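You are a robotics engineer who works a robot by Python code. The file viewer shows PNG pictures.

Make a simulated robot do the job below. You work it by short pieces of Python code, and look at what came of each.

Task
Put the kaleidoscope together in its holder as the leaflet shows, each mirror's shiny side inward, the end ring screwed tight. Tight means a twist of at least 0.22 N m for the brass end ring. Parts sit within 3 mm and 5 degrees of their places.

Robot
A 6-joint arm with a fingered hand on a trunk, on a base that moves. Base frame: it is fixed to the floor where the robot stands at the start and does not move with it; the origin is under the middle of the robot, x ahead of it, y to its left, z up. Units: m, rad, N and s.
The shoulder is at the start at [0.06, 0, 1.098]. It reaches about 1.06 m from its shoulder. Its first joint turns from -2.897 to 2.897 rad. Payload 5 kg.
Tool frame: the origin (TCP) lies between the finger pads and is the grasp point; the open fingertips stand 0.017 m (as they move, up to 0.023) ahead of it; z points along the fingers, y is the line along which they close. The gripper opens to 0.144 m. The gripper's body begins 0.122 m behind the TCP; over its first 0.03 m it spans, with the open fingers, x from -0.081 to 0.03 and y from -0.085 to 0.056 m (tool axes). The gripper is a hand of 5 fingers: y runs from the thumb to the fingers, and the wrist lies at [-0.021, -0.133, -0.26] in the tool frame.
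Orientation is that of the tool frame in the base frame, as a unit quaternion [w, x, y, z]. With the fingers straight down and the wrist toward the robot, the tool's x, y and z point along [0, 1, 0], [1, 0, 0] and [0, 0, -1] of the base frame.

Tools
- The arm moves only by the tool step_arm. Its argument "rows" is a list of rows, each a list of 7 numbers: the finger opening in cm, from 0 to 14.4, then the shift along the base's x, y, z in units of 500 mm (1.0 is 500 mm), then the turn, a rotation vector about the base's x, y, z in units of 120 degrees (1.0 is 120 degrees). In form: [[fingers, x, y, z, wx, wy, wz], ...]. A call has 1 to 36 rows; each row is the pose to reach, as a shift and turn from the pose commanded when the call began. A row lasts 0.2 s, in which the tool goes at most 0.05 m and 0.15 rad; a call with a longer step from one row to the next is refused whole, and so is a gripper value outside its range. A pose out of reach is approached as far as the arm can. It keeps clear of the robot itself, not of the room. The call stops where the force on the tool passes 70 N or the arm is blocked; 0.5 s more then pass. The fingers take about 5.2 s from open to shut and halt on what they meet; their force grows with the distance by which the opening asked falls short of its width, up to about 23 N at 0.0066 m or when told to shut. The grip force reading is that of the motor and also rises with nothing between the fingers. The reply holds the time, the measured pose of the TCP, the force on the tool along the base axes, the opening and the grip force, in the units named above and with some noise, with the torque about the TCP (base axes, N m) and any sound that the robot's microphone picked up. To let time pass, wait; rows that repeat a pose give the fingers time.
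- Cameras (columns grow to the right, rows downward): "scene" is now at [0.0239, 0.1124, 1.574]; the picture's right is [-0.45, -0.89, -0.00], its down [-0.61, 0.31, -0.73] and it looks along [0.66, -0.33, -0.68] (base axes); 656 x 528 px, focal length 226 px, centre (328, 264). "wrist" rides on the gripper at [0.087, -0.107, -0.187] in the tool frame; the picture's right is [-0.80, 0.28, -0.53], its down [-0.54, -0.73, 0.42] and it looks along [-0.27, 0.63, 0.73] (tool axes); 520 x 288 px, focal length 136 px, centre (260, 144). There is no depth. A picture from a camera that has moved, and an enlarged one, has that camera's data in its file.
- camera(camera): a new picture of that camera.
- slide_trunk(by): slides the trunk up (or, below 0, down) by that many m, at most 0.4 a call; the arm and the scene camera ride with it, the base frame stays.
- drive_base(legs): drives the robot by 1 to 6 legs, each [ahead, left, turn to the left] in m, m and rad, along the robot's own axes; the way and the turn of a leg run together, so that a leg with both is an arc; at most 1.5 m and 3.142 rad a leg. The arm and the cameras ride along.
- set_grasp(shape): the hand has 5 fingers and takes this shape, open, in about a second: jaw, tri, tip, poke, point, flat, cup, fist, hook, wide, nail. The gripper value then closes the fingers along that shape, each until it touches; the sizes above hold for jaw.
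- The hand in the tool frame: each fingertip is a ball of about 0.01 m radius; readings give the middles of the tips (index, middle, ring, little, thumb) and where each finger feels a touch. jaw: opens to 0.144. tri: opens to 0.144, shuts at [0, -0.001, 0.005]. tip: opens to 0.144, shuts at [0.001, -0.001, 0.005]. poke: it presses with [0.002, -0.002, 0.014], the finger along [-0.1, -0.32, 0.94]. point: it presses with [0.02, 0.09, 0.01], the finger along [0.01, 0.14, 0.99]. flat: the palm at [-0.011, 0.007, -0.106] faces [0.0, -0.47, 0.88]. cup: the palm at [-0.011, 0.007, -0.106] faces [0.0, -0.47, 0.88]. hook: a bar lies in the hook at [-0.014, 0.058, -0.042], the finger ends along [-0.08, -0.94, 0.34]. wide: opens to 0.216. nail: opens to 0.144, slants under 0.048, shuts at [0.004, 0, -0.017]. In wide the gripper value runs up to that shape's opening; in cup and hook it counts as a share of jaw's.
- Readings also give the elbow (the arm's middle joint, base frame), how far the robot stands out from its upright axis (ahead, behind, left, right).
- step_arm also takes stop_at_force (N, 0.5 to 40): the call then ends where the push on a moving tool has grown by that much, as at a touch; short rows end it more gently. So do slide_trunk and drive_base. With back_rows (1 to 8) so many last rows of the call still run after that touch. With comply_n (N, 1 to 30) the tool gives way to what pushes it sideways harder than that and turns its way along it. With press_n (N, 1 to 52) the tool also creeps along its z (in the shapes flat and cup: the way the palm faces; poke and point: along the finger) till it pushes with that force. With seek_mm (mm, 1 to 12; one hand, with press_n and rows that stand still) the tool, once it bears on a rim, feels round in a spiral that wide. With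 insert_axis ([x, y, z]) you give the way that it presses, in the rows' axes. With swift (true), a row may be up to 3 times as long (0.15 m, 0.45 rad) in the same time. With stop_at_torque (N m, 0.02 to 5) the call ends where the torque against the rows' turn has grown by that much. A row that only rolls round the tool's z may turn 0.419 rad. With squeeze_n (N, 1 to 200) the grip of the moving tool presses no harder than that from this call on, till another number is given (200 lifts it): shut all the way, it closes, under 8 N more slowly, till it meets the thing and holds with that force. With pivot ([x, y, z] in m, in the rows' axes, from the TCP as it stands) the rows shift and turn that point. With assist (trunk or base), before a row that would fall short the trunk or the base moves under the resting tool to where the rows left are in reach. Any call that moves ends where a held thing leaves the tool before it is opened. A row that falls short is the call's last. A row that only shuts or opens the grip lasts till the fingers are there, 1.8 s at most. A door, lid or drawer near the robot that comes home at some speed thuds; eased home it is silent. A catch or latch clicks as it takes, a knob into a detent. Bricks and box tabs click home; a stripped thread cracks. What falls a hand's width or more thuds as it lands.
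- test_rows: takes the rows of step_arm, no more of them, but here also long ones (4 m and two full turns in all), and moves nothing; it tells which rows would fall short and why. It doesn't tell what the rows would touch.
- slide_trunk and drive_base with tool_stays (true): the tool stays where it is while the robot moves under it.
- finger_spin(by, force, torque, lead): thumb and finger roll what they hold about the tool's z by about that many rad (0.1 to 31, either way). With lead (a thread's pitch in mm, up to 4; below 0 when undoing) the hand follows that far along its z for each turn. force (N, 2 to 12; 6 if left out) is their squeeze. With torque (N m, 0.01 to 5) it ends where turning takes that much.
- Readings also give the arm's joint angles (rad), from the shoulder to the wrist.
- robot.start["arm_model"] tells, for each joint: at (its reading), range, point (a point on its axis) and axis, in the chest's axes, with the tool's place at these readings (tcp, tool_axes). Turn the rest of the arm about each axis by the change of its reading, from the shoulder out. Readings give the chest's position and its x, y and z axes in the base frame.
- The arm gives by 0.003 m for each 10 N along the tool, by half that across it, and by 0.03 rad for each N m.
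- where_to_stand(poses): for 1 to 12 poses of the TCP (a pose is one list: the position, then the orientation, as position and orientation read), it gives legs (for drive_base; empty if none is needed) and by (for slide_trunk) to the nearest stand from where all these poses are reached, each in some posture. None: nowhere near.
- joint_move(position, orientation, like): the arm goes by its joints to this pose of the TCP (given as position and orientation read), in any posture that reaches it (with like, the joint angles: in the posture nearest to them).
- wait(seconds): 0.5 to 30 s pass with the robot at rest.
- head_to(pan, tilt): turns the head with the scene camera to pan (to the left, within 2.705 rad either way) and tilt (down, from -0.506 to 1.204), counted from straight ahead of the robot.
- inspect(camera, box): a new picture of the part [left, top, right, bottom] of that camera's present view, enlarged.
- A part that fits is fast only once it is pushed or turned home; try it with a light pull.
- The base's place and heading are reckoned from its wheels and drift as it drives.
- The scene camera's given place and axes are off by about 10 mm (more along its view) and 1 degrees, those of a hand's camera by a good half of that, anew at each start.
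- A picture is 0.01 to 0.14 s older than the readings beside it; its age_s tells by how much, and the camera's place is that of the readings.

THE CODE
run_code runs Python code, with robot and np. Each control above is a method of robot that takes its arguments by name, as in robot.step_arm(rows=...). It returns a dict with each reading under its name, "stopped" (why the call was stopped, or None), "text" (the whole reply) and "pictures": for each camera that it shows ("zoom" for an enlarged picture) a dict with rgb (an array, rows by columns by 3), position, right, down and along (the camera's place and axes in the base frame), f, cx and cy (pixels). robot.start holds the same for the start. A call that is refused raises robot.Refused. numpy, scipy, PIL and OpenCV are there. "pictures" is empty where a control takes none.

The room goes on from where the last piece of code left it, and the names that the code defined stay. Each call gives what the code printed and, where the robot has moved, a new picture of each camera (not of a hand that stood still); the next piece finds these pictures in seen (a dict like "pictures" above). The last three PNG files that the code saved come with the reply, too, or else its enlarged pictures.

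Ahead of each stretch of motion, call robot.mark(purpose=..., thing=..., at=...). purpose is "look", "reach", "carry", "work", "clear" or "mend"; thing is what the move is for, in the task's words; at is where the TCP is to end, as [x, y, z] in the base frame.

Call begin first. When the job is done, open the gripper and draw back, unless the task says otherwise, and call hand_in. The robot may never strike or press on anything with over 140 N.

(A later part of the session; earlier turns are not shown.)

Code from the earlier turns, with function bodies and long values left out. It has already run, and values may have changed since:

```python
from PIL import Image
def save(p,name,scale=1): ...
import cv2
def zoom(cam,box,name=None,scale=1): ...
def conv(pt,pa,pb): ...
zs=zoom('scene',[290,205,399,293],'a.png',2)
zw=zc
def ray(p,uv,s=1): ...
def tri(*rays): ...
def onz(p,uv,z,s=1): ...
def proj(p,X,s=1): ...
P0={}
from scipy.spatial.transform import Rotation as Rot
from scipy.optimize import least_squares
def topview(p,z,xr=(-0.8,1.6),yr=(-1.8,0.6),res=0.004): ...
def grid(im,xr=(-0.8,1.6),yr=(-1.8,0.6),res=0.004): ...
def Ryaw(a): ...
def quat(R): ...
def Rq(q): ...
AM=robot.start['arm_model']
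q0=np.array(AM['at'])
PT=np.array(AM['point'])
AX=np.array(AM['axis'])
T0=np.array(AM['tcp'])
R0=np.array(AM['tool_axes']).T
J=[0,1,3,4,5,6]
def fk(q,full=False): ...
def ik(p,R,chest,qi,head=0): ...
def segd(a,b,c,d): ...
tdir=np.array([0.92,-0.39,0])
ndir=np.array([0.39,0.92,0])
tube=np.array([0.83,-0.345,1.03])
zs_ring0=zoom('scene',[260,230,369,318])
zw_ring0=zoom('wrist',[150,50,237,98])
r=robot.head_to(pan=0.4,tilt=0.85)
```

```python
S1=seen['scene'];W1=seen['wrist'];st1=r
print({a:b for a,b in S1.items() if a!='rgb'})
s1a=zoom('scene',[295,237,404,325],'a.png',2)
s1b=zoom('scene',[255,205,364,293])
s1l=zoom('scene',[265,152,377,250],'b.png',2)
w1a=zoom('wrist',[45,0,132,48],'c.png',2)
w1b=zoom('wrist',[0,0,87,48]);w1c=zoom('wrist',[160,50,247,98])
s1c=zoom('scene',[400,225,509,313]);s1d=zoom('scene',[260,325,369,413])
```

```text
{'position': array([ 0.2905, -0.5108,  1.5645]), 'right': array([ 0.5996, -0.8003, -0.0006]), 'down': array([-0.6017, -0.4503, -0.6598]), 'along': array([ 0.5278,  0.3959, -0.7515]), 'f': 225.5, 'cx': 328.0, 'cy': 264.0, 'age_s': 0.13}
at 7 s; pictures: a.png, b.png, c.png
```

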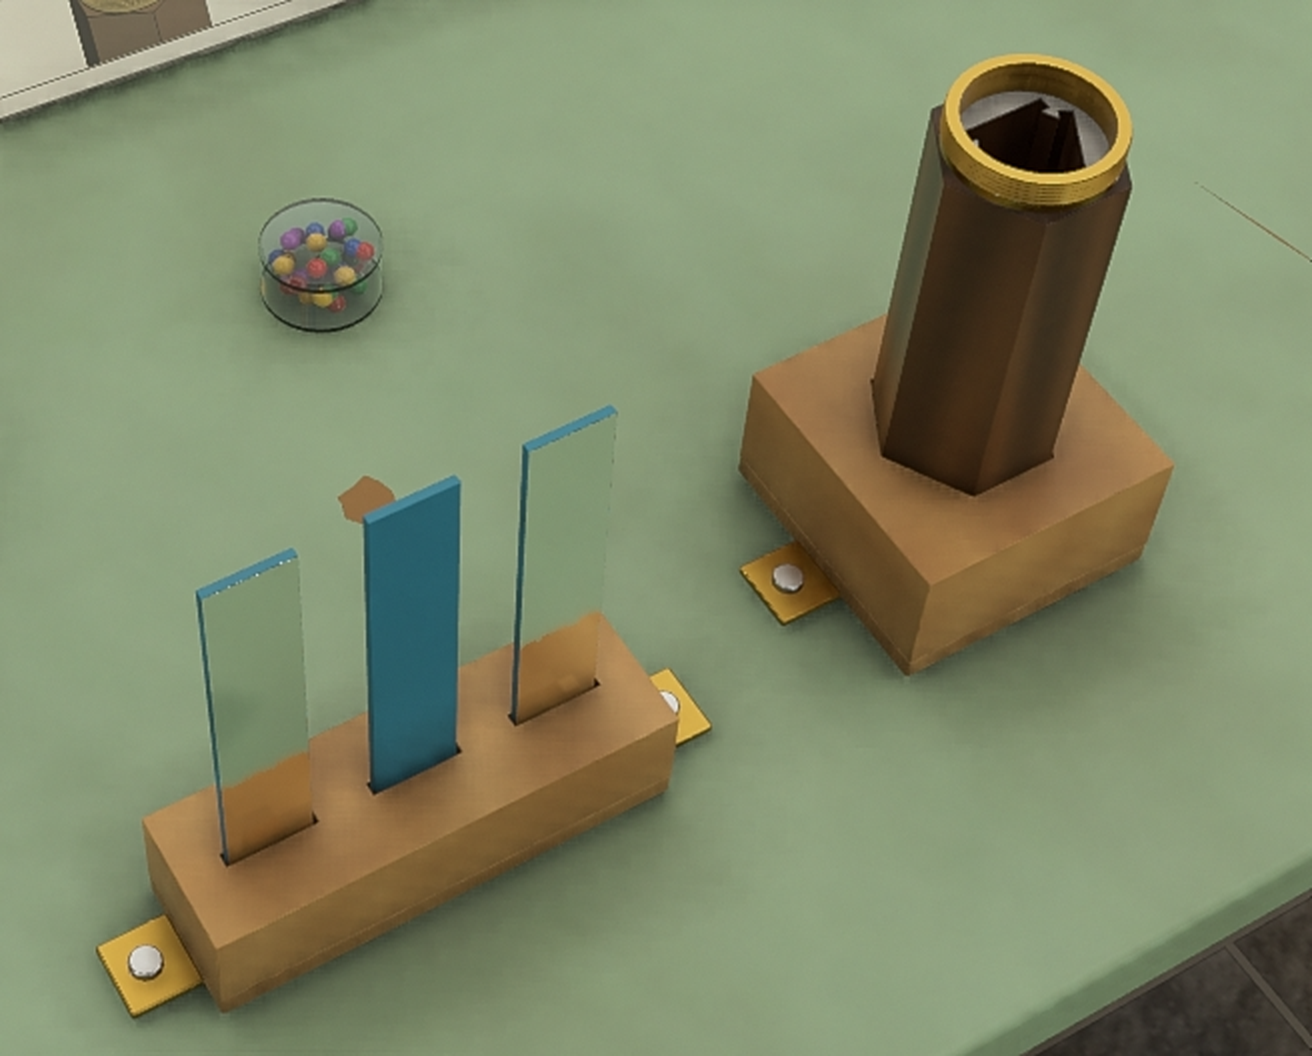

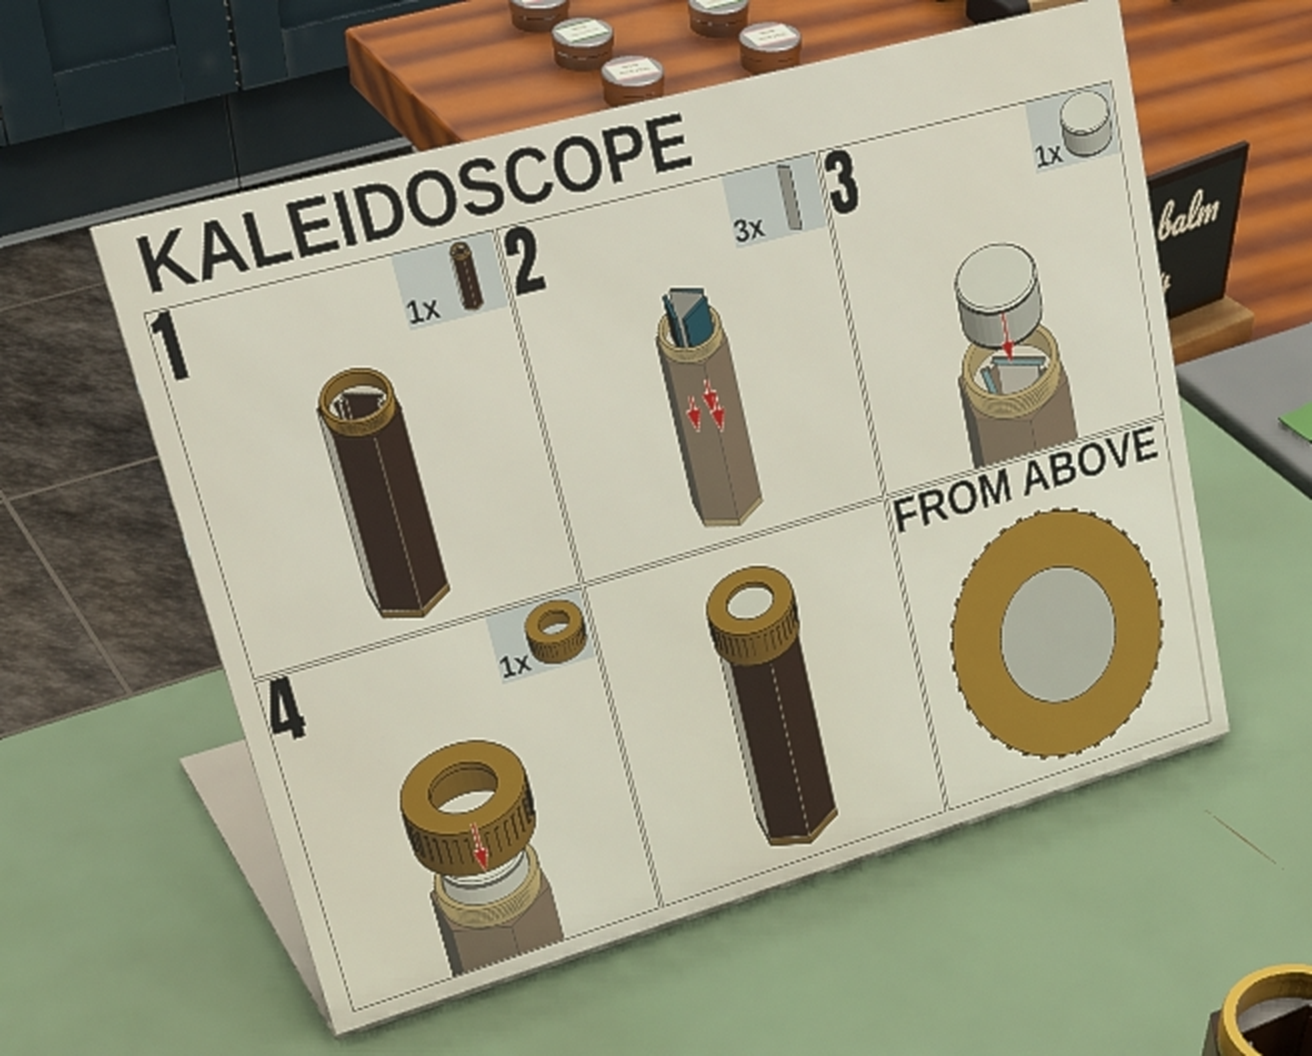

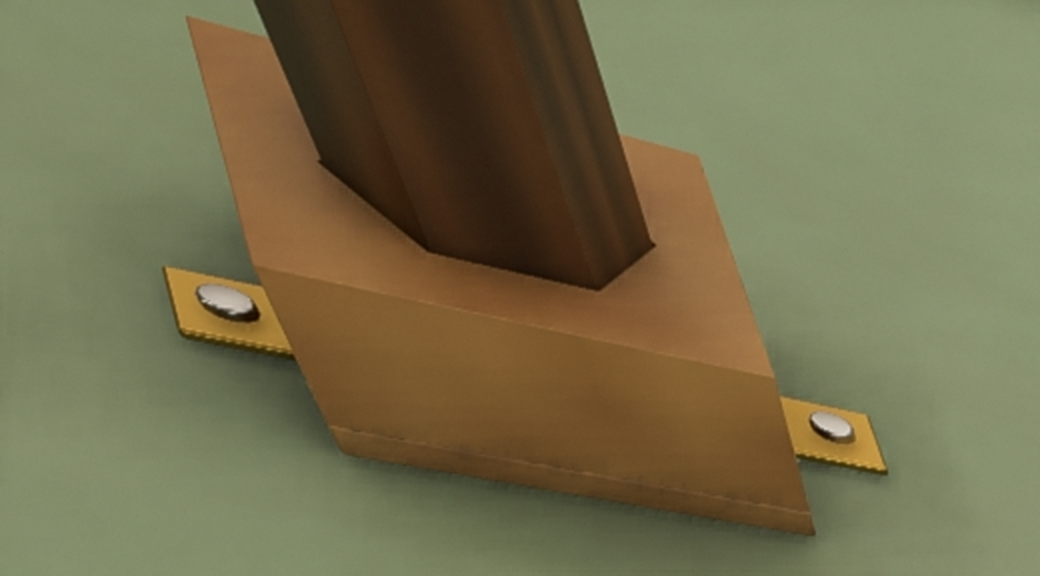

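```python
OBS=[]  # (pic, camname, stand, scale, name, uv)
def add(p,cam,stand,s,d):
    for k,uv in d.items(): OBS.append((p,cam,stand,s,k,uv))
# naming: H/R + (s sign)(m sign) + t/b ; s along table (+ far), m toward leaflet
add(zs,'s',0,2,{'H--t':(691,425),'H-+t':(461,432),'H+-t':(667,295),'H++t':(450,301),'H-+b':(461,527),'R-+t':(626,871),'R--t':(760,868),'R+-t':(708,587),'R++t':(588,589),'R--b':(753,943),'R-+b':(623,947),'tube':(577,80),'tabl':(793,7),'stain':(352,718),
 'm1-':(703,568),'m1+':(695,517),'m2-':(686,475),'m2+':(678,428),'m3-':(669,391),'m3+':(662,347),'cell':(118,627),'cellb':(122,668)})
add(zw,'w',0,2,{'H--t':(638,353),'H+-t':(733,320),'H--b':(601,406),'R-+t':(229,404),'R--t':(288,481),'R+-t':(521,399),'R--b':(268,530),'tube':(761,96),'tabl':(1022,378),'stain':(299,252),
 'm1-':(372,234),'m1+':(424,224),'m2-':(460,215),'m2+':(506,206),'m3-':(538,199),'m3+':(580,190),'cell':(259,82)})
add(s1a,'s',1,2,{'H--t':(931,584),'H-+t':(753,376),'H+-t':(1173,464),'H--b':(908,676),'H-+b':(739,470),'H+-b':(1141,558),'R-+t':(143,821),'R--t':(218,947),'R+-t':(678,717),'R--b':(224,1013),'R+-b':(668,790),'tube':(1036,118),
 'm1-':(199,594),'m1+':(295,552),'m2-':(364,518),'m2+':(458,480),'m3-':(524,447),'m3+':(615,409),'cell':(320.5,244.5),'cellb':(322,285)})
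add(w1a,'w',1,2,{'H--t':(254,266),'H-+t':(187,16),'H+-t':(776,378),'H++t':(700,156),'H--b':(342,454),'H+-b':(815,535)})
add(zs_ring0,'s',0,1,{'ring':(210.5,340.5)});add(zw_ring0,'w',0,1,{'ring':(143,144)})
PAR=dict(sx=0,sy=0,sz=0,sa=0,sb=0,sc=0,wx=0,wy=0,wz=0,wa=0,wb=0,wc=0,ox=0,oy=0,oa=0,zt=0.86,Hx=.83,Hy=-.345,Ha=-.4,Hs=.045,Hm=.045,Hh=.05,Rx=.63,Ry=-.277,Ra=-.4,Rs=.075,Rm=.022,Rh=.035,Th=.17,Mh=.155,Mw=.013,Mp=.047)
PRI=dict(sx=.006,sy=.006,sz=.012,sa=.012,sb=.012,sc=.012,wx=.004,wy=.004,wz=.007,wa=.007,wb=.007,wc=.007,ox=.015,oy=.015,oa=.015)
FREE={'tabl':P0['tabl'],'stain':P0['stain'],'cell':P0['cell'],'ring':P0['ring']}
for k,v in FREE.items():
    for i in range(3 if k in('cell','ring') else 2): PAR[k+'_%d'%i]=float(v[i])
def cal(p,cam,stand=1,P=None):
    P=P or PAR
    R=np.stack([p['right'],p['down'],p['along']],1);u,_,vt=np.linalg.svd(R);R=u@vt
    o=np.array(p['position'])+R@[P[cam+'x'],P[cam+'y'],P[cam+'z']]
    R=R@Rot.from_rotvec([P[cam+'a'],P[cam+'b'],P[cam+'c']]).as_matrix()
    if stand==0:
        Rz=Rot.from_euler('z',P['oa']).as_matrix();o=Rz@o+[P['ox'],P['oy'],0];R=Rz@R
    q=dict(p);q.update(position=o,right=R[:,0],down=R[:,1],along=R[:,2]);return q
def loc(P,o,s,m,z):
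    a=P[o+'a'];return np.array([P[o+'x']+s*np.cos(a)-m*np.sin(a),P[o+'y']+s*np.sin(a)+m*np.cos(a),P['zt']+z])
sg={'+':1,'-':-1}
def mpt(k,P):
    if k[0] in 'HR' and k[1] in '+-': o=k[0];return loc(P,o,sg[k[1]]*P[o+'s'],sg[k[2]]*P[o+'m'],P[o+'h'] if k[3]=='t' else 0)
    if k=='tube': return loc(P,'H',0,0,P['Th'])
    if k[0]=='m' and k[1] in '123': return loc(P,'R',(int(k[1])-2)*P['Mp']+sg[k[2]]*P['Mw'],0,P['Mh'])
    if k=='cellb': return np.array([P['cell_0'],P['cell_1'],P['zt']+.0005])
    return np.array([P[k+'_0'],P[k+'_1'],P.get(k+'_2',P['zt'])])
def BA(show=True):
    ks=list(PAR)
    def f(x):
        P=dict(zip(ks,x));res=[];cache={}
        for p,cam,st,s,k,uv in OBS:
            if id(p) not in cache: cache[id(p)]=cal(p,cam,st,P)
            res+=list((proj(cache[id(p)],mpt(k,P))-np.array(uv)/s)/0.6)
        return np.array(res+[P[k]/v for k,v in PRI.items()])
    s=least_squares(f,[PAR[k] for k in ks],x_scale=0.01,loss='soft_l1',f_scale=2)
    PAR.update(zip(ks,map(float,s.x)));sd=np.sqrt(np.diag(np.linalg.pinv(s.jac.T@s.jac)))
    print(' '.join('%s=%.4f(%.1f)'%(k,PAR[k],d*1000) for k,d in zip(ks,sd)))
    e=s.fun[:2*len(OBS)].reshape(-1,2)*0.6;print('rms',np.sqrt((e**2).mean()))
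    for o,ee in zip(OBS,e):
        if np.linalg.norm(ee)>1.5: print(o[1:],ee)
BA()
def rect(p,c,z,half=0.03,n=600,a=0):
    g=(np.arange(n)+0.5-n/2)*2*half/n;U,V=np.meshgrid(g,-g)
    Pw=np.stack([c[0]+U*np.cos(a)-V*np.sin(a),c[1]+U*np.sin(a)+V*np.cos(a),np.full_like(U,z)],-1)
    uv=(proj(p,Pw)-0.5).astype(np.float32);return cv2.remap(p['rgb'],uv[...,0],uv[...,1],cv2.INTER_CUBIC)
tb=mpt('tube',PAR)
Image.fromarray(np.hstack([rect(cal(s1a,'s'),tb,tb[2]-d,a=PAR['Ha']) for d in (0,0.011)])).save('a.png')
save(s1b,'b.png',2)
```

```text
sx=0.0034(1.6) sy=0.0061(3.7) sz=0.0154(4.1) sa=-0.0051(1.3) sb=0.0048(3.7) sc=0.0078(3.8) wx=0.0033(3.8) wy=0.0010(3.2) wz=-0.0104(5.8) wa=0.0021(3.2) wb=-0.0001(2.5) wc=-0.0006(3.9) ox=0.0072(5.1) oy=0.0009(6.6) oa=-0.0006(1.5) zt=0.8657(8.5) Hx=0.8117(5.4) Hy=-0.3414(4.0) Ha=-0.4255(5.4) Hs=0.0451(0.4) Hm=0.0453(0.4) Hh=0.0475(0.5) Rx=0.6207(3.8) Ry=-0.2752(3.9) Ra=-0.4188(5.5) Rs=0.0724(0.7) Rm=0.0230(0.3) Rh=0.0365(0.6) Th=0.1747(1.8) Mh=0.1571(1.6) Mw=0.0130(0.2) Mp=0.0454(0.5) tabl_0=1.0881(8.4) tabl_1=-0.6296(4.3) stain_0=0.7089(4.7) stain_1=-0.1937(4.8) cell_0=0.7729(5.3) cell_1=-0.1272(5.6) cell_2=0.8874(8.4) ring_0=0.6149(4.3) ring_1=-0.0440(5.9) ring_2=0.8919(8.3)
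rms 0.997296822577103
('s', 0, 2, 'R-+t', (626, 871)) [-2.3065  1.2367]
('s', 0, 2, 'R+-t', (708, 587)) [-1.5664 -0.3839]
('s', 0, 2, 'R++t', (588, 589)) [-3.1017  1.0855]
('s', 0, 2, 'R--b', (753, 943)) [-1.0009 -1.1526]
('s', 0, 2, 'R-+b', (623, 947)) [-2.8407 -0.1146]
('s', 0, 2, 'tube', (577, 80)) [-0.454   1.6143]
('s', 0, 2, 'm1-', (703, 568)) [ 1.7243 -0.7344]
('s', 0, 2, 'm1+', (695, 517)) [ 0.5737 -1.8022]
('s', 0, 2, 'm3-', (669, 391)) [ 1.6547 -0.2826]
('w', 0, 2, 'H--b', (601, 406)) [-1.5195  0.657 ]
('w', 0, 2, 'R-+t', (229, 404)) [-2.88   -2.7989]
('w', 0, 2, 'R--b', (268, 530)) [-1.6749 -0.669 ]
('s', 1, 2, 'H+-t', (1173, 464)) [ 1.4978 -0.6603]
('s', 1, 2, 'R-+t', (143, 821)) [-1.4481 -2.9261]
('s', 1, 2, 'R+-b', (668, 790)) [-0.9478 -2.6686]
('s', 1, 2, 'm1-', (199, 594)) [-0.141   2.4197]
('s', 1, 2, 'm2-', (364, 518)) [0.9496 2.2269]
at 7 s; pictures: a.png, b.png
```

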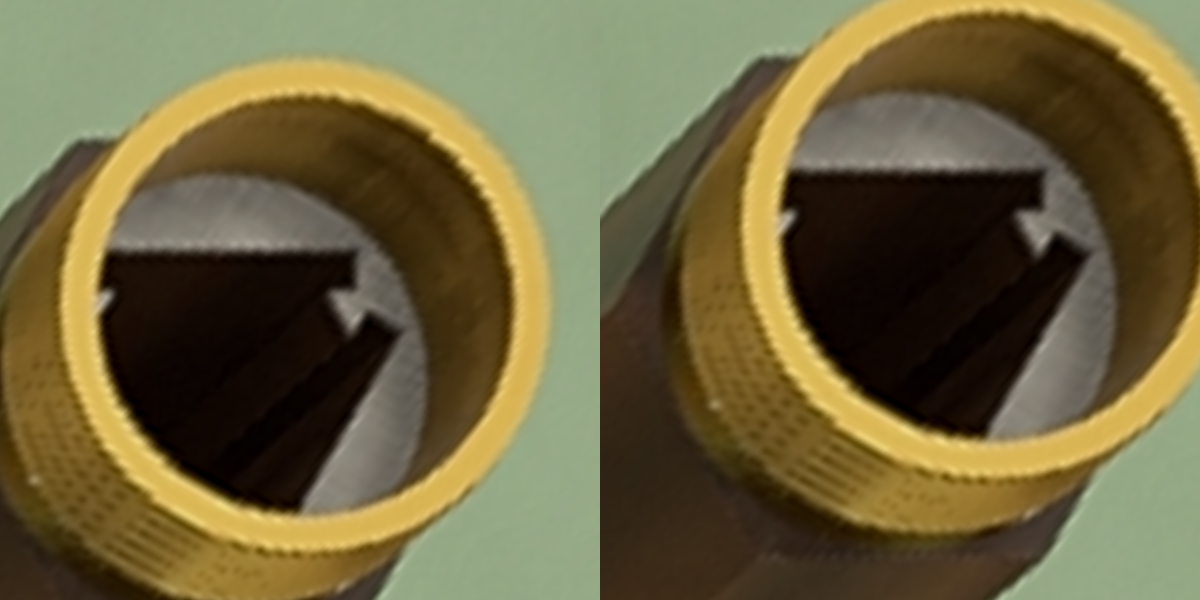

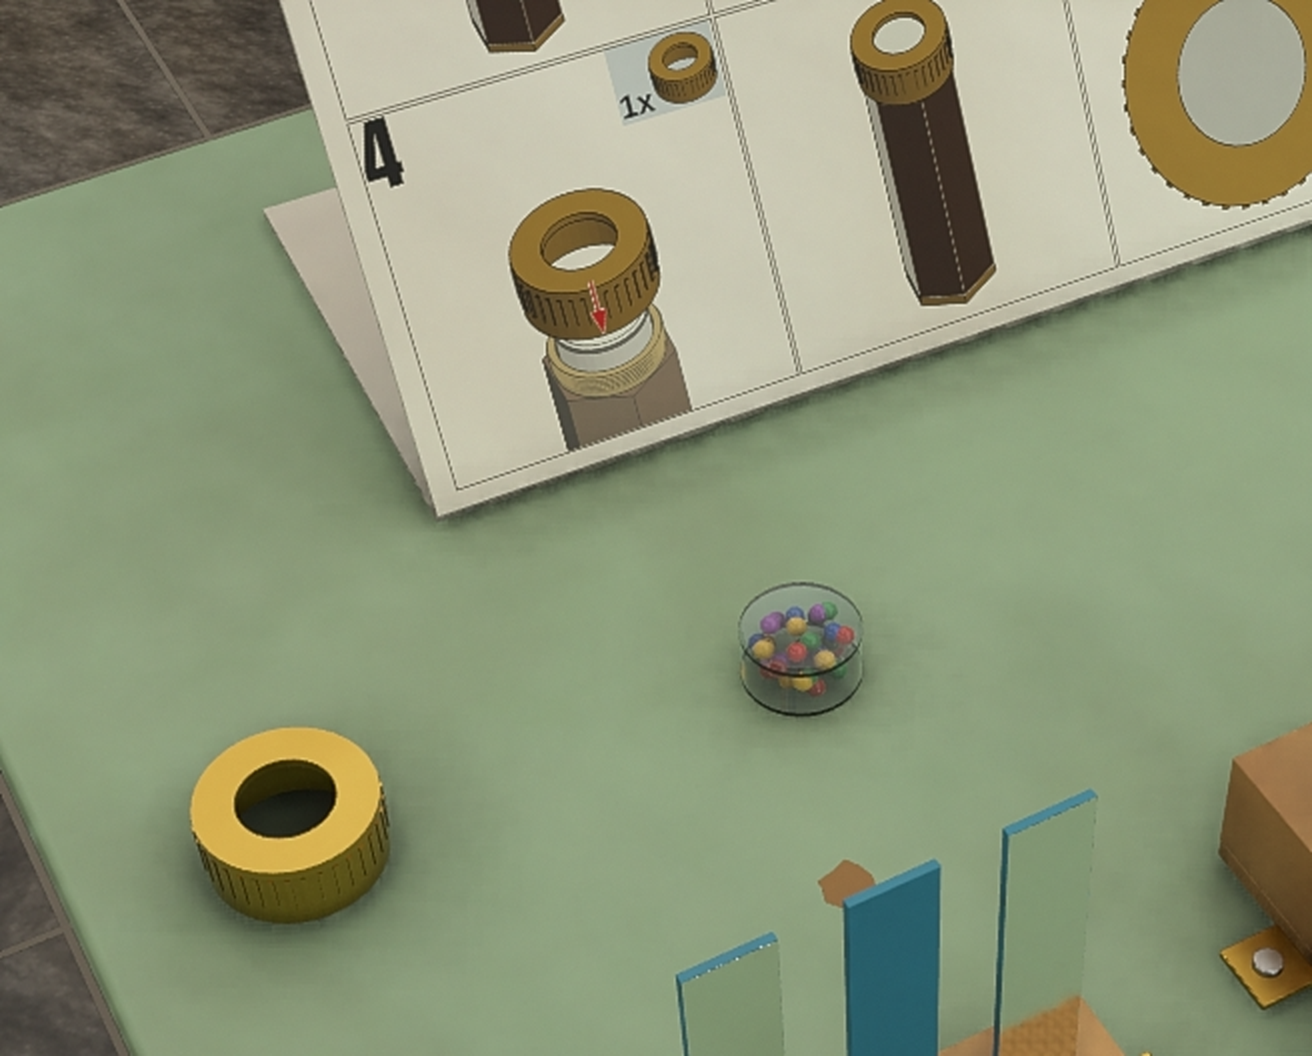

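```python
from scipy.interpolate import CubicSpline, PchipInterpolator
CMD={'p':np.array(st1['position']),'R':Rq(st1['orientation'])}
LAST={'r':st1,'g':14.4}
def brief(r):
    print('t',r['time_s'],'stop',r['stopped'],'p',r['position'],'F',r['force'],'T',r['torque'],'gap',r['finger_gap'],'gf',r['grip_force'])
    skip=('time_s','position','force:','torque','finger_gap','grip_force','elbow','robot x','stands out','chest axes','head pan','shape','trunk travel')
    print('\n'.join(l for l in r['text'].split('\n') if not l.startswith(skip)))
def mkrows(ps,Rs,gs):
    return [[float(g)]+[float(v) for v in (np.array(p)-CMD['p'])/0.5]+[float(v) for v in Rot.from_matrix(R@CMD['R'].T).as_rotvec()/np.radians(120)] for p,R,g in zip(ps,Rs,gs)]
def run(ps,Rs,gs,quiet=False,**kw):
    r=robot.step_arm(rows=mkrows(ps,Rs,gs),**kw)
    if r['stopped'] or 'press_n' in kw or 'comply_n' in kw: CMD.update(p=np.array(r['position']),R=Rq(r['orientation']))
    else: CMD.update(p=np.array(ps[-1],float),R=Rs[-1])
    LAST.update(r=r,g=gs[-1])
    if not quiet: brief(r)
    return r
def plan(wps,R=None,g=None,vmax=0.045,wmax=0.13,rs=(0,1),nmin=2):
    pts=np.array([CMD['p']]+[np.array(w,float) for w in wps]);R=CMD['R'] if R is None else R;g=LAST['g'] if g is None else g
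    d=np.r_[0,np.cumsum(np.maximum(1e-6,np.linalg.norm(np.diff(pts,axis=0),axis=1)))]
    sp=PchipInterpolator(d/d[-1],pts);rv=Rot.from_matrix(R@CMD['R'].T).as_rotvec()
    for n in range(nmin,37):
        u=np.arange(n+1)/n;s=0.45*u+0.55*(3*u**2-2*u**3)
        ps=sp(s);k=np.clip((s-rs[0])/(rs[1]-rs[0]),0,1)
        if np.linalg.norm(np.diff(ps,axis=0),axis=1).max()<=vmax and np.diff(k).max()*np.linalg.norm(rv)<=wmax: break
    return list(ps[1:]),[Rot.from_rotvec(rv*x).as_matrix()@CMD['R'] for x in k[1:]],[g]*n
def go(wps,R=None,g=None,vmax=0.045,wmax=0.13,rs=(0,1),nmin=2,**kw): return run(*plan(wps,R,g,vmax,wmax,rs,nmin),**kw)
m3=(mpt('m3-',PAR)+mpt('m3+',PAR))/2;print(m3)
pl=plan([[0.80,-0.86,1.17],[0.835,-0.64,1.165],[0.77,-0.42,1.14]],Ryaw(55),4.0)
print(len(pl[0]),robot.test_rows(rows=mkrows(*pl))['text'])
robot.mark(purpose='reach',thing='first mirror',at=[float(m3[0]),float(m3[1]),float(m3[2]-0.008)])
r=robot.set_grasp(shape='tip');brief(r)
r=run(*pl)
```

```text
[ 0.6621 -0.2937  1.0228]
20 every row is in reach
fingertips at the last pose, as now bent (base frame): [[0.809, -0.347, 1.135], [0.83, -0.36, 1.134], [0.849, -0.373, 1.14], [0.865, -0.388, 1.166], [0.722, -0.486, 1.137]]
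t 7.5 stop None p [0.6728, -1.0444, 1.1706] F [-0.4, 1.1, 0.2] T [0.0, 0.01, -0.02] gap 0.14 gf 0.1
orientation: [0.001, 0.616, 0.788, 0.0]
fingertips: [[0.0, 0.0758, 0.0052], [-0.013, -0.0048, -0.0644], [-0.036, -0.0094, -0.0735], [-0.0522, -0.0124, -0.0807], [-0.0001, -0.0827, 0.0027]]
joint angles: [1.414, -0.014, 0.0, 1.731, 0.168, 1.623, -2.019]
chest position: [0.3148, -0.7, 1.0981]
t 12.7 stop None p [0.7694, -0.4191, 1.1412] F [0.3, -1.2, 0.5] T [0.0, 0.0, 0.03] gap 0.0414 gf 0.2
orientation: [-0.001, 0.303, 0.953, -0.001]
fingertips: [[0.0009, 0.0306, 0.0055], [-0.0122, -0.0051, -0.066], [-0.0365, -0.0105, -0.0784], [-0.0516, -0.011, -0.0872], [0.0007, -0.0305, 0.0037]]
joint angles: [-0.162, -0.229, 0.0, 2.016, 0.18, 0.976, -1.019]
joints allow a turn about the tool's z of: [2.967, -1.571]
chest position: [0.3158, -0.6993, 1.0982]
at 13 s; pictures: scene, wrist
```

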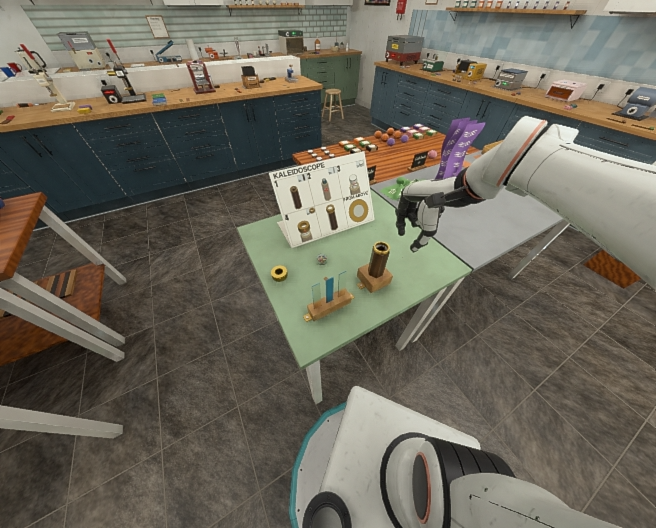

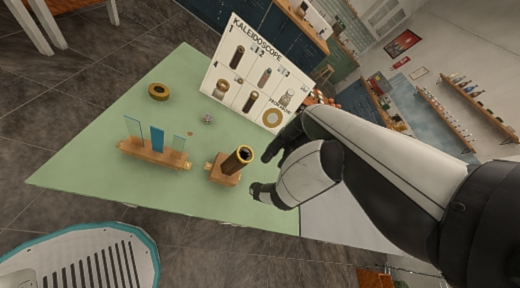

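```python
st2=r;W2=seen['wrist'];S2=seen['scene']
def zat(cam,u,v):
    w,h=(87,48) if cam=='wrist' else (109,88)
    W_,H_=(520,288) if cam=='wrist' else (656,528)
    l=int(np.clip(round(u-w/2),0,W_-w));t=int(np.clip(round(v-h/2),0,H_-h));return zoom(cam,[l,t,l+w,t+h])
def mosaic(cam,box,n=1):
    # 6x mosaic over box from several enlarged pictures
    f0,cx,cy=(135.88,260,144) if cam=='wrist' else (225.52,328,264)
    w,h=(80,44) if cam=='wrist' else (102,82)
    l,t,rr,b=box;nx=int(np.ceil((rr-l)/w));ny=int(np.ceil((b-t)/h))
    W_,H_=(rr-l)*6,(b-t)*6;acc=np.zeros((H_,W_,3));cnt=np.zeros((H_,W_,1));zsx=[]
    out=dict(f=f0*6,cx=(cx-l)*6.,cy=(cy-t)*6.)
    U,V=np.meshgrid(np.arange(W_)+.5,np.arange(H_)+.5)
    for i in range(nx):
      for j in range(ny):
        for _ in range(n):
            z=zat(cam,l+(i+.5)*(rr-l)/nx,t+(j+.5)*(b-t)/ny);zsx.append(z)
            u=((U-out['cx'])/out['f']*z['f']+z['cx']-.5).astype(np.float32);v=((V-out['cy'])/out['f']*z['f']+z['cy']-.5).astype(np.float32)
            ok=((u>=0)&(v>=0)&(u<=z['rgb'].shape[1]-1)&(v<=z['rgb'].shape[0]-1))[...,None]
            acc+=cv2.remap(z['rgb'].astype(np.float32),u,v,cv2.INTER_CUBIC,borderMode=cv2.BORDER_REPLICATE)*ok;cnt+=ok
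    out['rgb']=np.clip(acc/np.maximum(cnt,1)+.5,0,255).astype(np.uint8)
    for k in('position','right','down','along'): out[k]=np.mean([z[k] for z in zsx],0)
    return out
def crop(p,box):
    l,t,r_,b=map(int,box);q=dict(p);q.update(rgb=p['rgb'][t:b,l:r_].copy(),cx=p['cx']-l,cy=p['cy']-t);return q
w2a=mosaic('wrist',[108,76,222,176]);w2b=mosaic('wrist',[196,128,306,212]);s2=mosaic('scene',[360,185,455,267])
save(w2a,'a.png',2);save(w2b,'b.png',2);save(s2,'c.png',2)
```

```text
at 13 s; pictures: a.png, b.png, c.png
```

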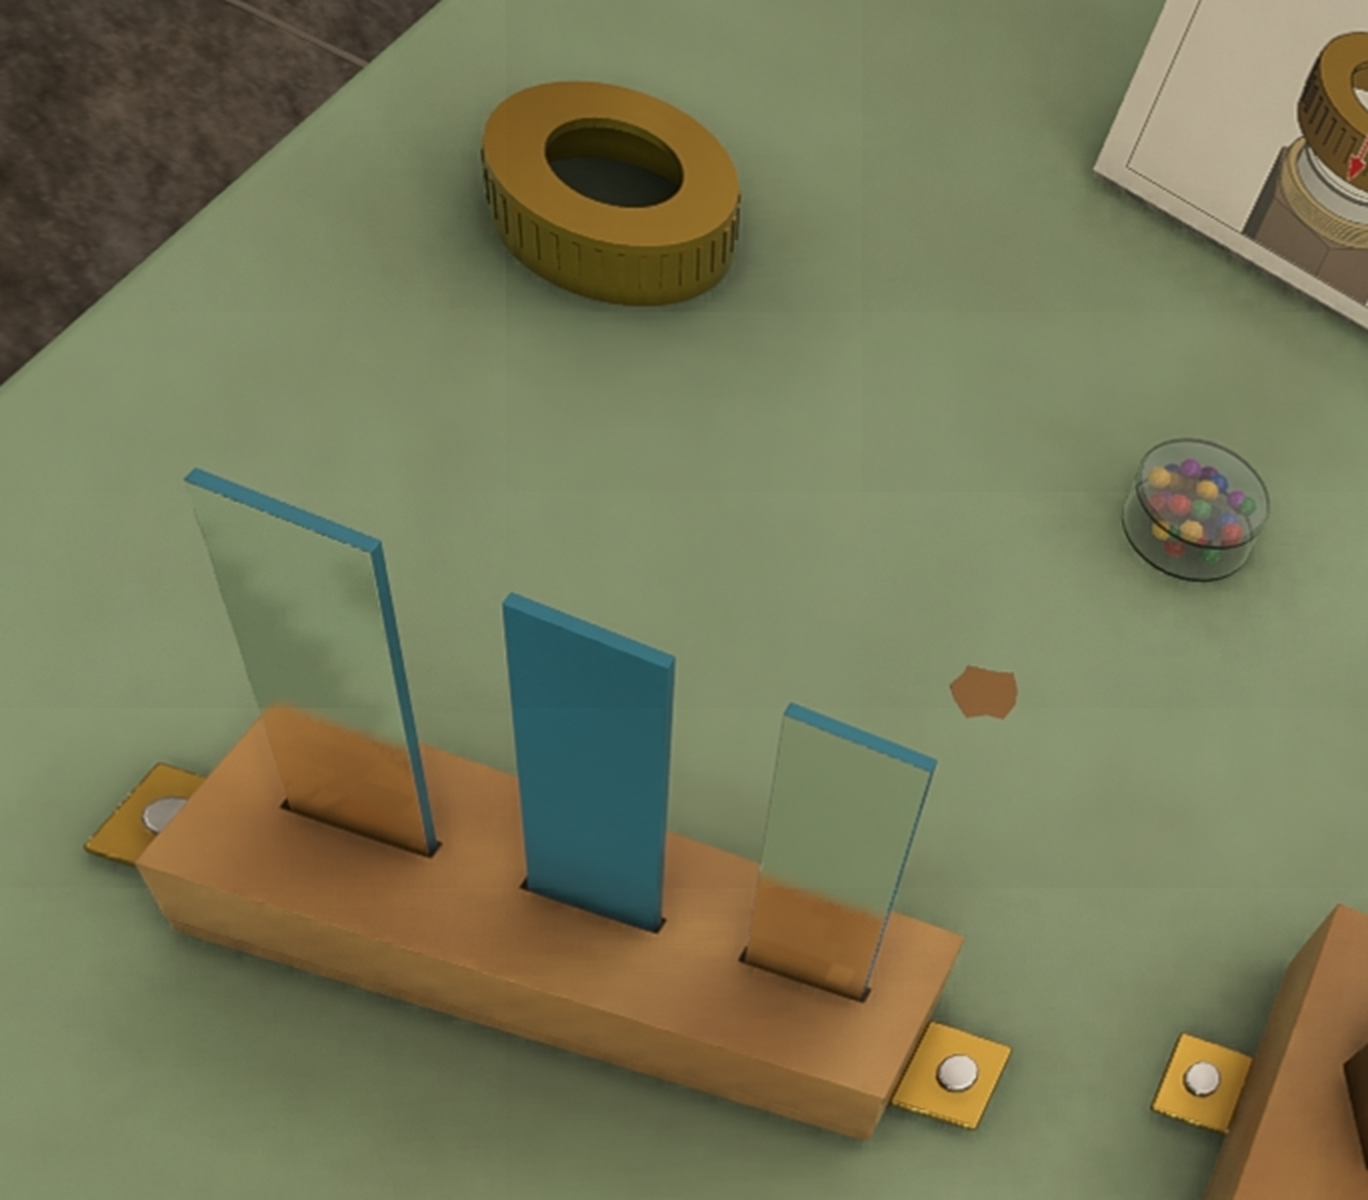

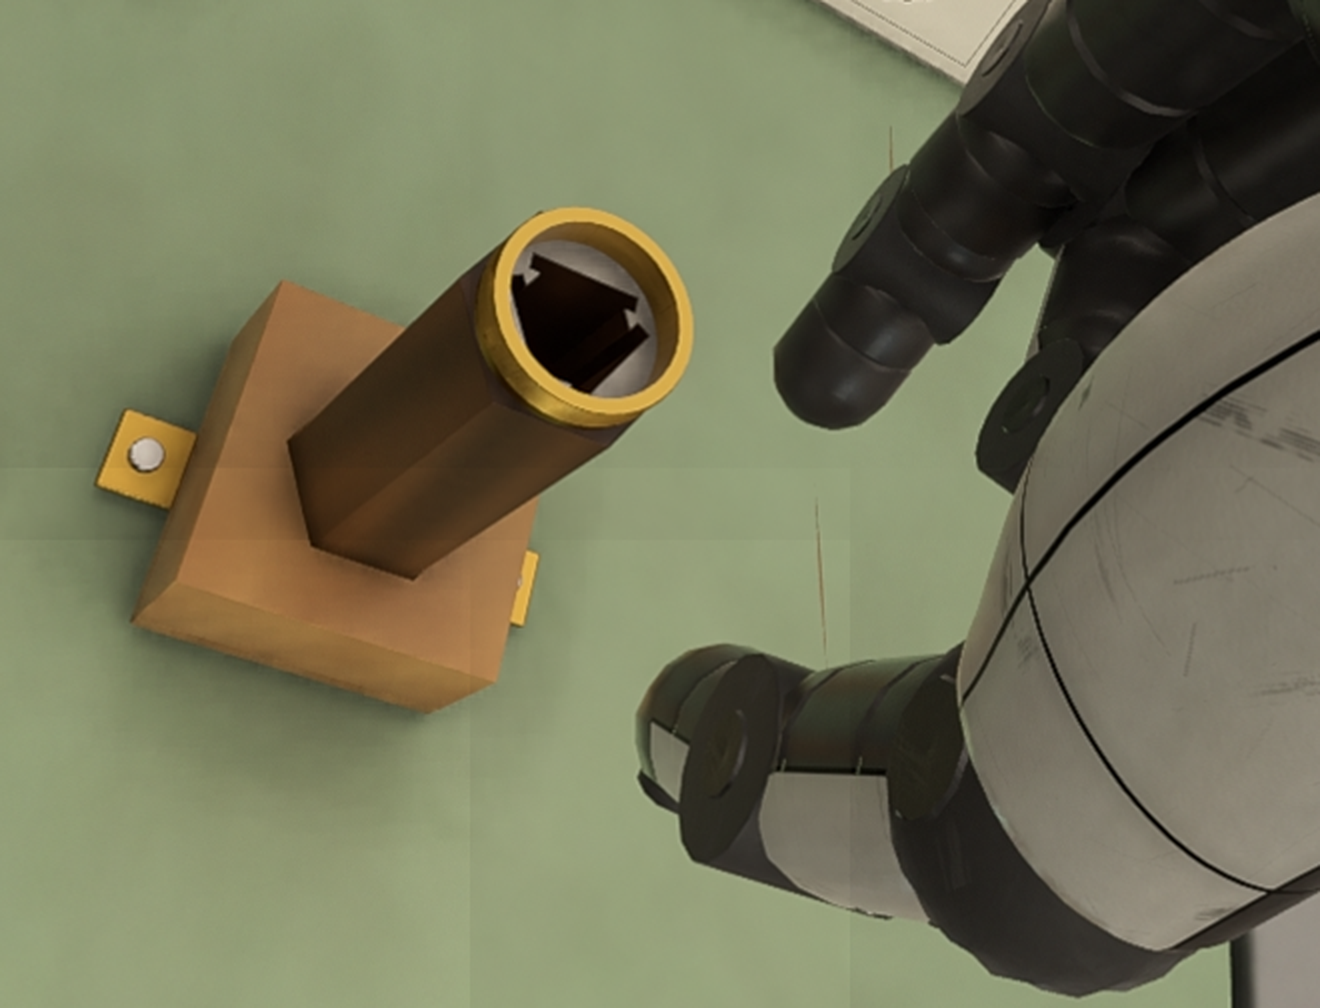

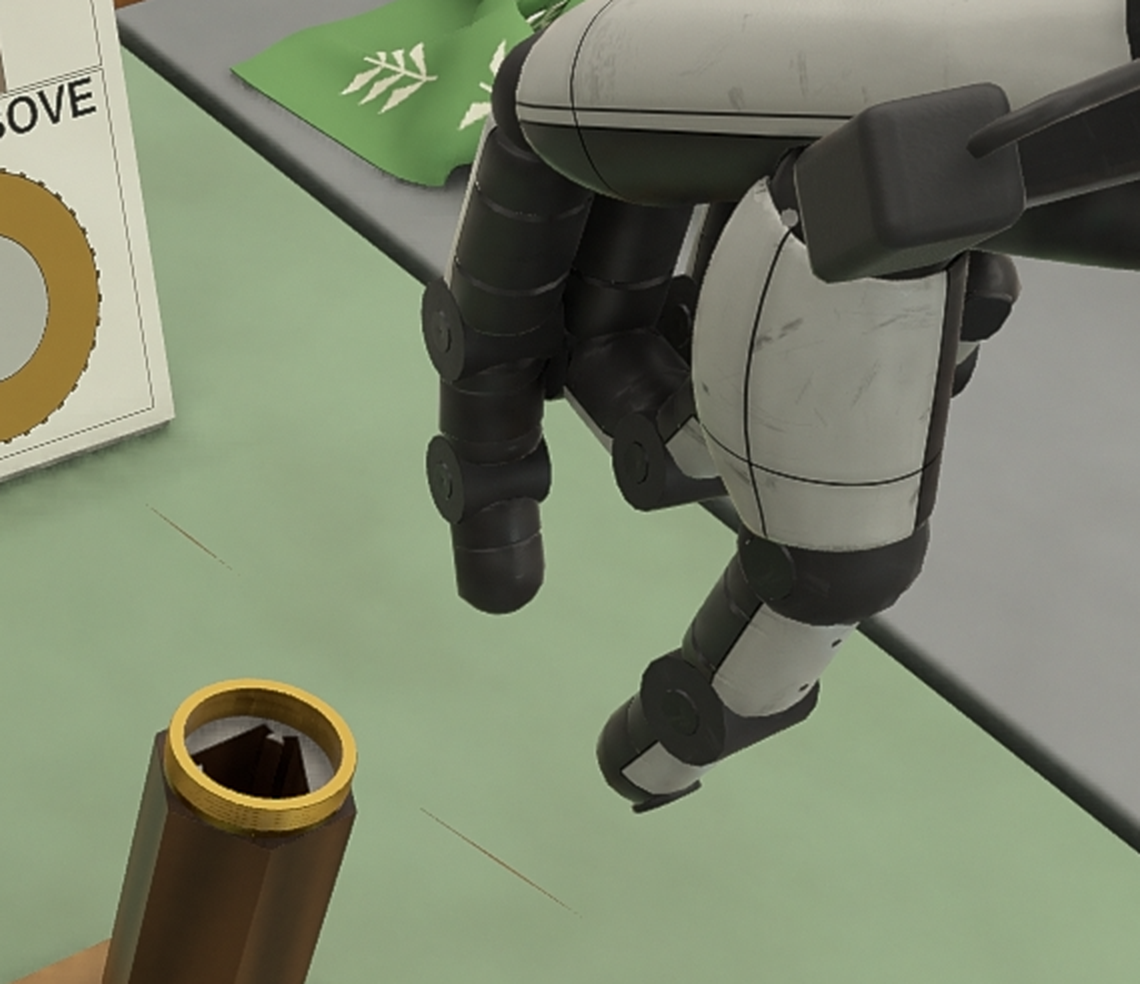

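```python
add(w2a,'w',1,2,{'R--t':(136,861),'R+-t':(882,1099),'R++t':(965,937),'R--b':(176,928),'R+-b':(867,1141),'stain':(985,692),'ring':(611,163.5),'cell':(1203,493),'cellb':(1189,526),
 'm1-':(190,474),'m1+':(377,546),'m2-':(507,598),'m2+':(672,662),'m3-':(788,708),'m3+':(935,766)})
add(w2b,'w',1,2,{'H--t':(179,584),'H-+t':(283,280),'H+-t':(496,683),'H--b':(131,622),'H+-b':(428,715),'tube':(593,311),'SA-':(535,253),'SA+':(638,298),'SC-':(648,333)})
add(s1b,'s',1,2,{'ring':(287,800)})
add(s1a,'s',1,2,{'SA+':(1041,98),'SC-':(1073,111)})
FIX={}
def tipw(st,i): return np.array(st['position'])+Rq(st['orientation'])@np.array(st['fingertips'][i])
FIX['Fi2']=tipw(st2,0);FIX['Ft2']=tipw(st2,4)
add(w2b,'w',1,2,{'Fi2':(829,374),'Ft2':(708,720)});add(s2,'s',1,2,{'Fi2':(499,571),'Ft2':(646,755)})
PAR.update(Mo=0.,Ms=0.,Ld=0.011,Sr=0.0125,Sw=0.0135,Tx=0.,Ty=0.);PRI.update(Tx=.001,Ty=.001)
for i in '123':
    for c in 'sm': PAR['l'+i+c]=0.;PRI['l'+i+c]=0.001
SLOT={'A':90,'B':210,'C':-30}
def mpt(k,P):
    if k in FIX: return FIX[k]
    if k[0] in 'HR' and k[1] in '+-': o=k[0];return loc(P,o,sg[k[1]]*P[o+'s'],sg[k[2]]*P[o+'m'],P[o+'h'] if k[3]=='t' else 0)
    if k=='tube': return loc(P,'H',P['Tx'],P['Ty'],P['Th'])
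    if k[0]=='S':
        a=np.radians(SLOT[k[1]]);n=np.array([np.cos(a),np.sin(a)]);t=np.array([n[1],-n[0]]);q=n*P['Sr']+t*sg[k[2]]*P['Sw']
        return loc(P,'H',P['Tx']+q[0],P['Ty']+q[1],P['Th']-P['Ld'])
    if k[0]=='m' and k[1] in '123': return loc(P,'R',(int(k[1])-2)*P['Mp']+sg[k[2]]*P['Mw']+P['Ms']+P['l'+k[1]+'s'],P['Mo']+P['l'+k[1]+'m'],P['Mh'])
    if k=='cellb': return np.array([P['cell_0'],P['cell_1'],P['zt']+.0005])
    return np.array([P[k+'_0'],P[k+'_1'],P.get(k+'_2',P['zt'])])
def BA(show=True):
    ks=list(PAR);sig=np.array([4. if o[4][0]=='F' else 0.5 for o in OBS])
    def f(x):
        P=dict(zip(ks,x));res=[];cache={}
        for (p,cam,st,s,k,uv),sgm in zip(OBS,sig):
            if id(p) not in cache: cache[id(p)]=cal(p,cam,st,P)
            res+=list((proj(cache[id(p)],mpt(k,P))-np.array(uv)/s)/sgm)
        return np.array(res+[P[k]/v for k,v in PRI.items()])
    s=least_squares(f,[PAR[k] for k in ks],x_scale=0.01,loss='soft_l1',f_scale=2)
    PAR.update(zip(ks,map(float,s.x)));sd=np.sqrt(np.diag(np.linalg.pinv(s.jac.T@s.jac)))
    print(' '.join('%s=%.4f(%.1f)'%(k,PAR[k],d*1000) for k,d in zip(ks,sd)))
    e=s.fun[:2*len(OBS)].reshape(-1,2)*sig[:,None];print('rms',np.sqrt((e**2).mean()))
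    for o,ee in zip(OBS,e):
        if np.linalg.norm(ee)>1.2: print(o[1:],ee)
BA()
print(zat('wrist',260,144)['f']/6,zoom('wrist',[250,68,276,84])['f']/16)
```

```text
sx=-0.0009(0.9) sy=0.0111(0.9) sz=0.0171(1.3) sa=-0.0073(0.8) sb=0.0088(1.1) sc=0.0041(0.8) wx=-0.0061(0.8) wy=-0.0016(0.9) wz=-0.0120(1.4) wa=-0.0016(1.1) wb=0.0011(0.7) wc=-0.0039(0.6) ox=0.0099(0.7) oy=-0.0088(1.2) oa=-0.0021(0.9) zt=0.8674(1.8) Hx=0.8026(1.1) Hy=-0.3449(0.6) Ha=-0.4254(1.5) Hs=0.0445(0.1) Hm=0.0446(0.1) Hh=0.0467(0.2) Rx=0.6129(0.9) Ry=-0.2809(0.5) Ra=-0.4259(1.4) Rs=0.0717(0.1) Rm=0.0220(0.1) Rh=0.0367(0.3) Th=0.1731(0.6) Mh=0.1552(0.4) Mw=0.0128(0.1) Mp=0.0448(0.7) tabl_0=1.0740(1.5) tabl_1=-0.6300(1.2) stain_0=0.7006(1.1) stain_1=-0.1992(0.6) cell_0=0.7633(1.2) cell_1=-0.1333(0.7) cell_2=0.8884(1.9) ring_0=0.6086(1.1) ring_1=-0.0510(0.7) ring_2=0.8921(1.8) Mo=0.0031(0.6) Ms=-0.0001(0.6) Ld=0.0093(0.4) Sr=0.0128(0.2) Sw=0.0133(0.2) Tx=-0.0007(0.3) Ty=-0.0002(0.3) l1s=0.0000(0.9) l1m=-0.0001(0.6) l2s=-0.0000(0.6) l2m=0.0000(0.6) l3s=0.0000(0.9) l3m=0.0001(0.6)
rms 1.1256872879492852
('s', 0, 2, 'R+-t', (708, 587)) [ 0.13   -1.2488]
('s', 0, 2, 'm1+', (695, 517)) [-0.8978 -1.1322]
('w', 0, 2, 'H--b', (601, 406)) [-1.3533  0.5344]
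('w', 0, 2, 'R-+t', (229, 404)) [-1.2763 -0.8791]
('w', 0, 2, 'R--t', (288, 481)) [0.2325 1.4251]
('w', 0, 2, 'R--b', (268, 530)) [-1.6741  0.4535]
('w', 0, 2, 'tube', (761, 96)) [2.01   0.1137]
('s', 1, 2, 'R-+t', (143, 821)) [ 0.242  -1.3661]
('s', 1, 2, 'R+-t', (678, 717)) [0.2671 1.19  ]
('w', 1, 2, 'H--t', (179, 584)) [-1.1182 -1.3165]
('w', 1, 2, 'tube', (593, 311)) [ 0.8625 -0.9109]
('w', 1, 2, 'Fi2', (829, 374)) [4.2824 1.8995]
('w', 1, 2, 'Ft2', (708, 720)) [10.4396  6.453 ]
('s', 1, 2, 'Fi2', (499, 571)) [-0.2275  3.2076]
('s', 1, 2, 'Ft2', (646, 755)) [ 2.3312 -1.0257]
135.36666666666667 135.88125
at 13 s; pictures: 044_zoom.png, 045_zoom.png
```

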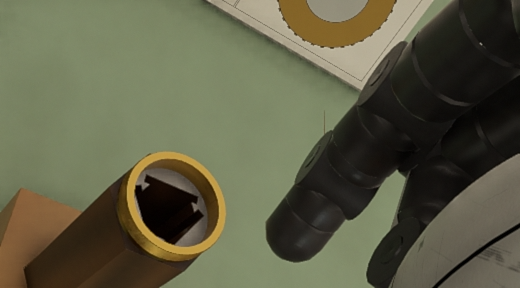

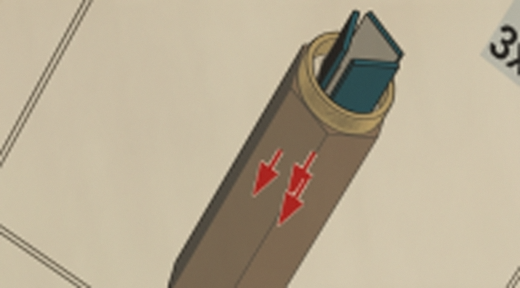

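```python
def proj(p,X,s=1):
    d=np.asarray(X)-np.array(p['position']);z=d@p['along'];x=(d@p['right'])/z;y=(d@p['down'])/z
    k=1+p.get('df',0)+p.get('k1',0)*(x*x+y*y)
    return np.stack([x*k*p['f']+p['cx'],y*k*p['f']+p['cy']],-1)*s
def ray(p,uv,s=1):
    xd,yd=(uv[0]/s-p['cx'])/p['f'],(uv[1]/s-p['cy'])/p['f'];x,y=xd,yd
    for _ in range(6):
        k=1+p.get('df',0)+p.get('k1',0)*(x*x+y*y);x,y=xd/k,yd/k
    d=np.array(p['along'])+np.array(p['right'])*x+np.array(p['down'])*y
    return np.array(p['position'],float),d/np.linalg.norm(d)
_cal=cal
def cal(p,cam,stand=1,P=None):
    P=P or PAR;q=_cal(p,cam,stand,P);q['df']=P[cam+'f'];q['k1']=P[cam+'k'];return q
PAR_a=dict(PAR)
PAR.update(sf=0.,wf=0.,sk=0.,wk=0.);PRI.update(sf=.02,wf=.02,sk=.03,wk=.03)
BA()
for i in range(3):
    z=zat('wrist',260,144);print(z['position'],z['along'],z['right'])
save(crop(w2b,[220,90,360,230]),'a.png',6)
```

```text
sx=-0.0002(1.0) sy=0.0114(1.0) sz=0.0120(3.6) sa=-0.0067(0.9) sb=0.0076(1.3) sc=0.0037(0.9) wx=-0.0054(0.9) wy=-0.0009(0.9) wz=-0.0140(1.8) wa=0.0006(1.6) wb=-0.0008(1.3) wc=-0.0040(0.6) ox=0.0096(0.7) oy=-0.0099(1.4) oa=-0.0019(0.9) zt=0.8682(2.0) Hx=0.8021(1.3) Hy=-0.3448(0.6) Ha=-0.4247(1.6) Hs=0.0444(0.1) Hm=0.0445(0.1) Hh=0.0465(0.2) Rx=0.6125(1.0) Ry=-0.2811(0.5) Ra=-0.4245(1.5) Rs=0.0717(0.2) Rm=0.0220(0.1) Rh=0.0366(0.3) Th=0.1727(0.6) Mh=0.1550(0.5) Mw=0.0128(0.1) Mp=0.0448(0.7) tabl_0=1.0726(2.0) tabl_1=-0.6282(1.5) stain_0=0.7000(1.2) stain_1=-0.1994(0.6) cell_0=0.7626(1.3) cell_1=-0.1335(0.7) cell_2=0.8894(2.1) ring_0=0.6078(1.2) ring_1=-0.0515(0.8) ring_2=0.8931(2.0) Mo=0.0030(0.6) Ms=-0.0001(0.6) Ld=0.0092(0.4) Sr=0.0128(0.2) Sw=0.0133(0.2) Tx=-0.0005(0.3) Ty=-0.0003(0.3) l1s=0.0000(0.9) l1m=-0.0001(0.6) l2s=-0.0000(0.6) l2m=0.0000(0.6) l3s=0.0000(0.9) l3m=0.0001(0.6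) sf=0.0062(3.9) wf=0.0039(2.1) sk=-0.0040(17.4) wk=0.0014(0.8)
rms 1.016706765344644
('s', 0, 2, 'R+-t', (708, 587)) [ 0.202  -1.2219]
('s', 0, 2, 'm1+', (695, 517)) [-0.8097 -1.0987]
('w', 0, 2, 'H--b', (601, 406)) [-1.1971  0.4592]
('w', 0, 2, 'R-+t', (229, 404)) [-1.2857 -0.885 ]
('w', 0, 2, 'R--t', (288, 481)) [0.244 1.392]
('w', 0, 2, 'R--b', (268, 530)) [-1.6266  0.4262]
('w', 0, 2, 'tube', (761, 96)) [2.1236 0.0526]
('s', 1, 2, 'R-+t', (143, 821)) [ 0.2848 -1.3759]
('s', 1, 2, 'tube', (1036, 118)) [0.4534 1.1211]
('w', 1, 2, 'H--t', (179, 584)) [-1.2049 -1.4793]
('w', 1, 2, 'tube', (593, 311)) [ 0.7704 -0.9368]
('w', 1, 2, 'Fi2', (829, 374)) [3.5986 1.3335]
('w', 1, 2, 'Ft2', (708, 720)) [9.5586 4.6918]
('s', 1, 2, 'Fi2', (499, 571)) [-1.0898  3.6954]
[ 0.6377 -0.4554  1.3271] [ 0.5777  0.3575 -0.7338] [ 0.8159 -0.2264  0.5321]
[ 0.6377 -0.4554  1.3271] [ 0.5777  0.3575 -0.7338] [ 0.8159 -0.2264  0.5321]
[ 0.6377 -0.4554  1.3271] [ 0.5777  0.3575 -0.7338] [ 0.8159 -0.2264  0.5321]
at 13 s; pictures: a.png
```

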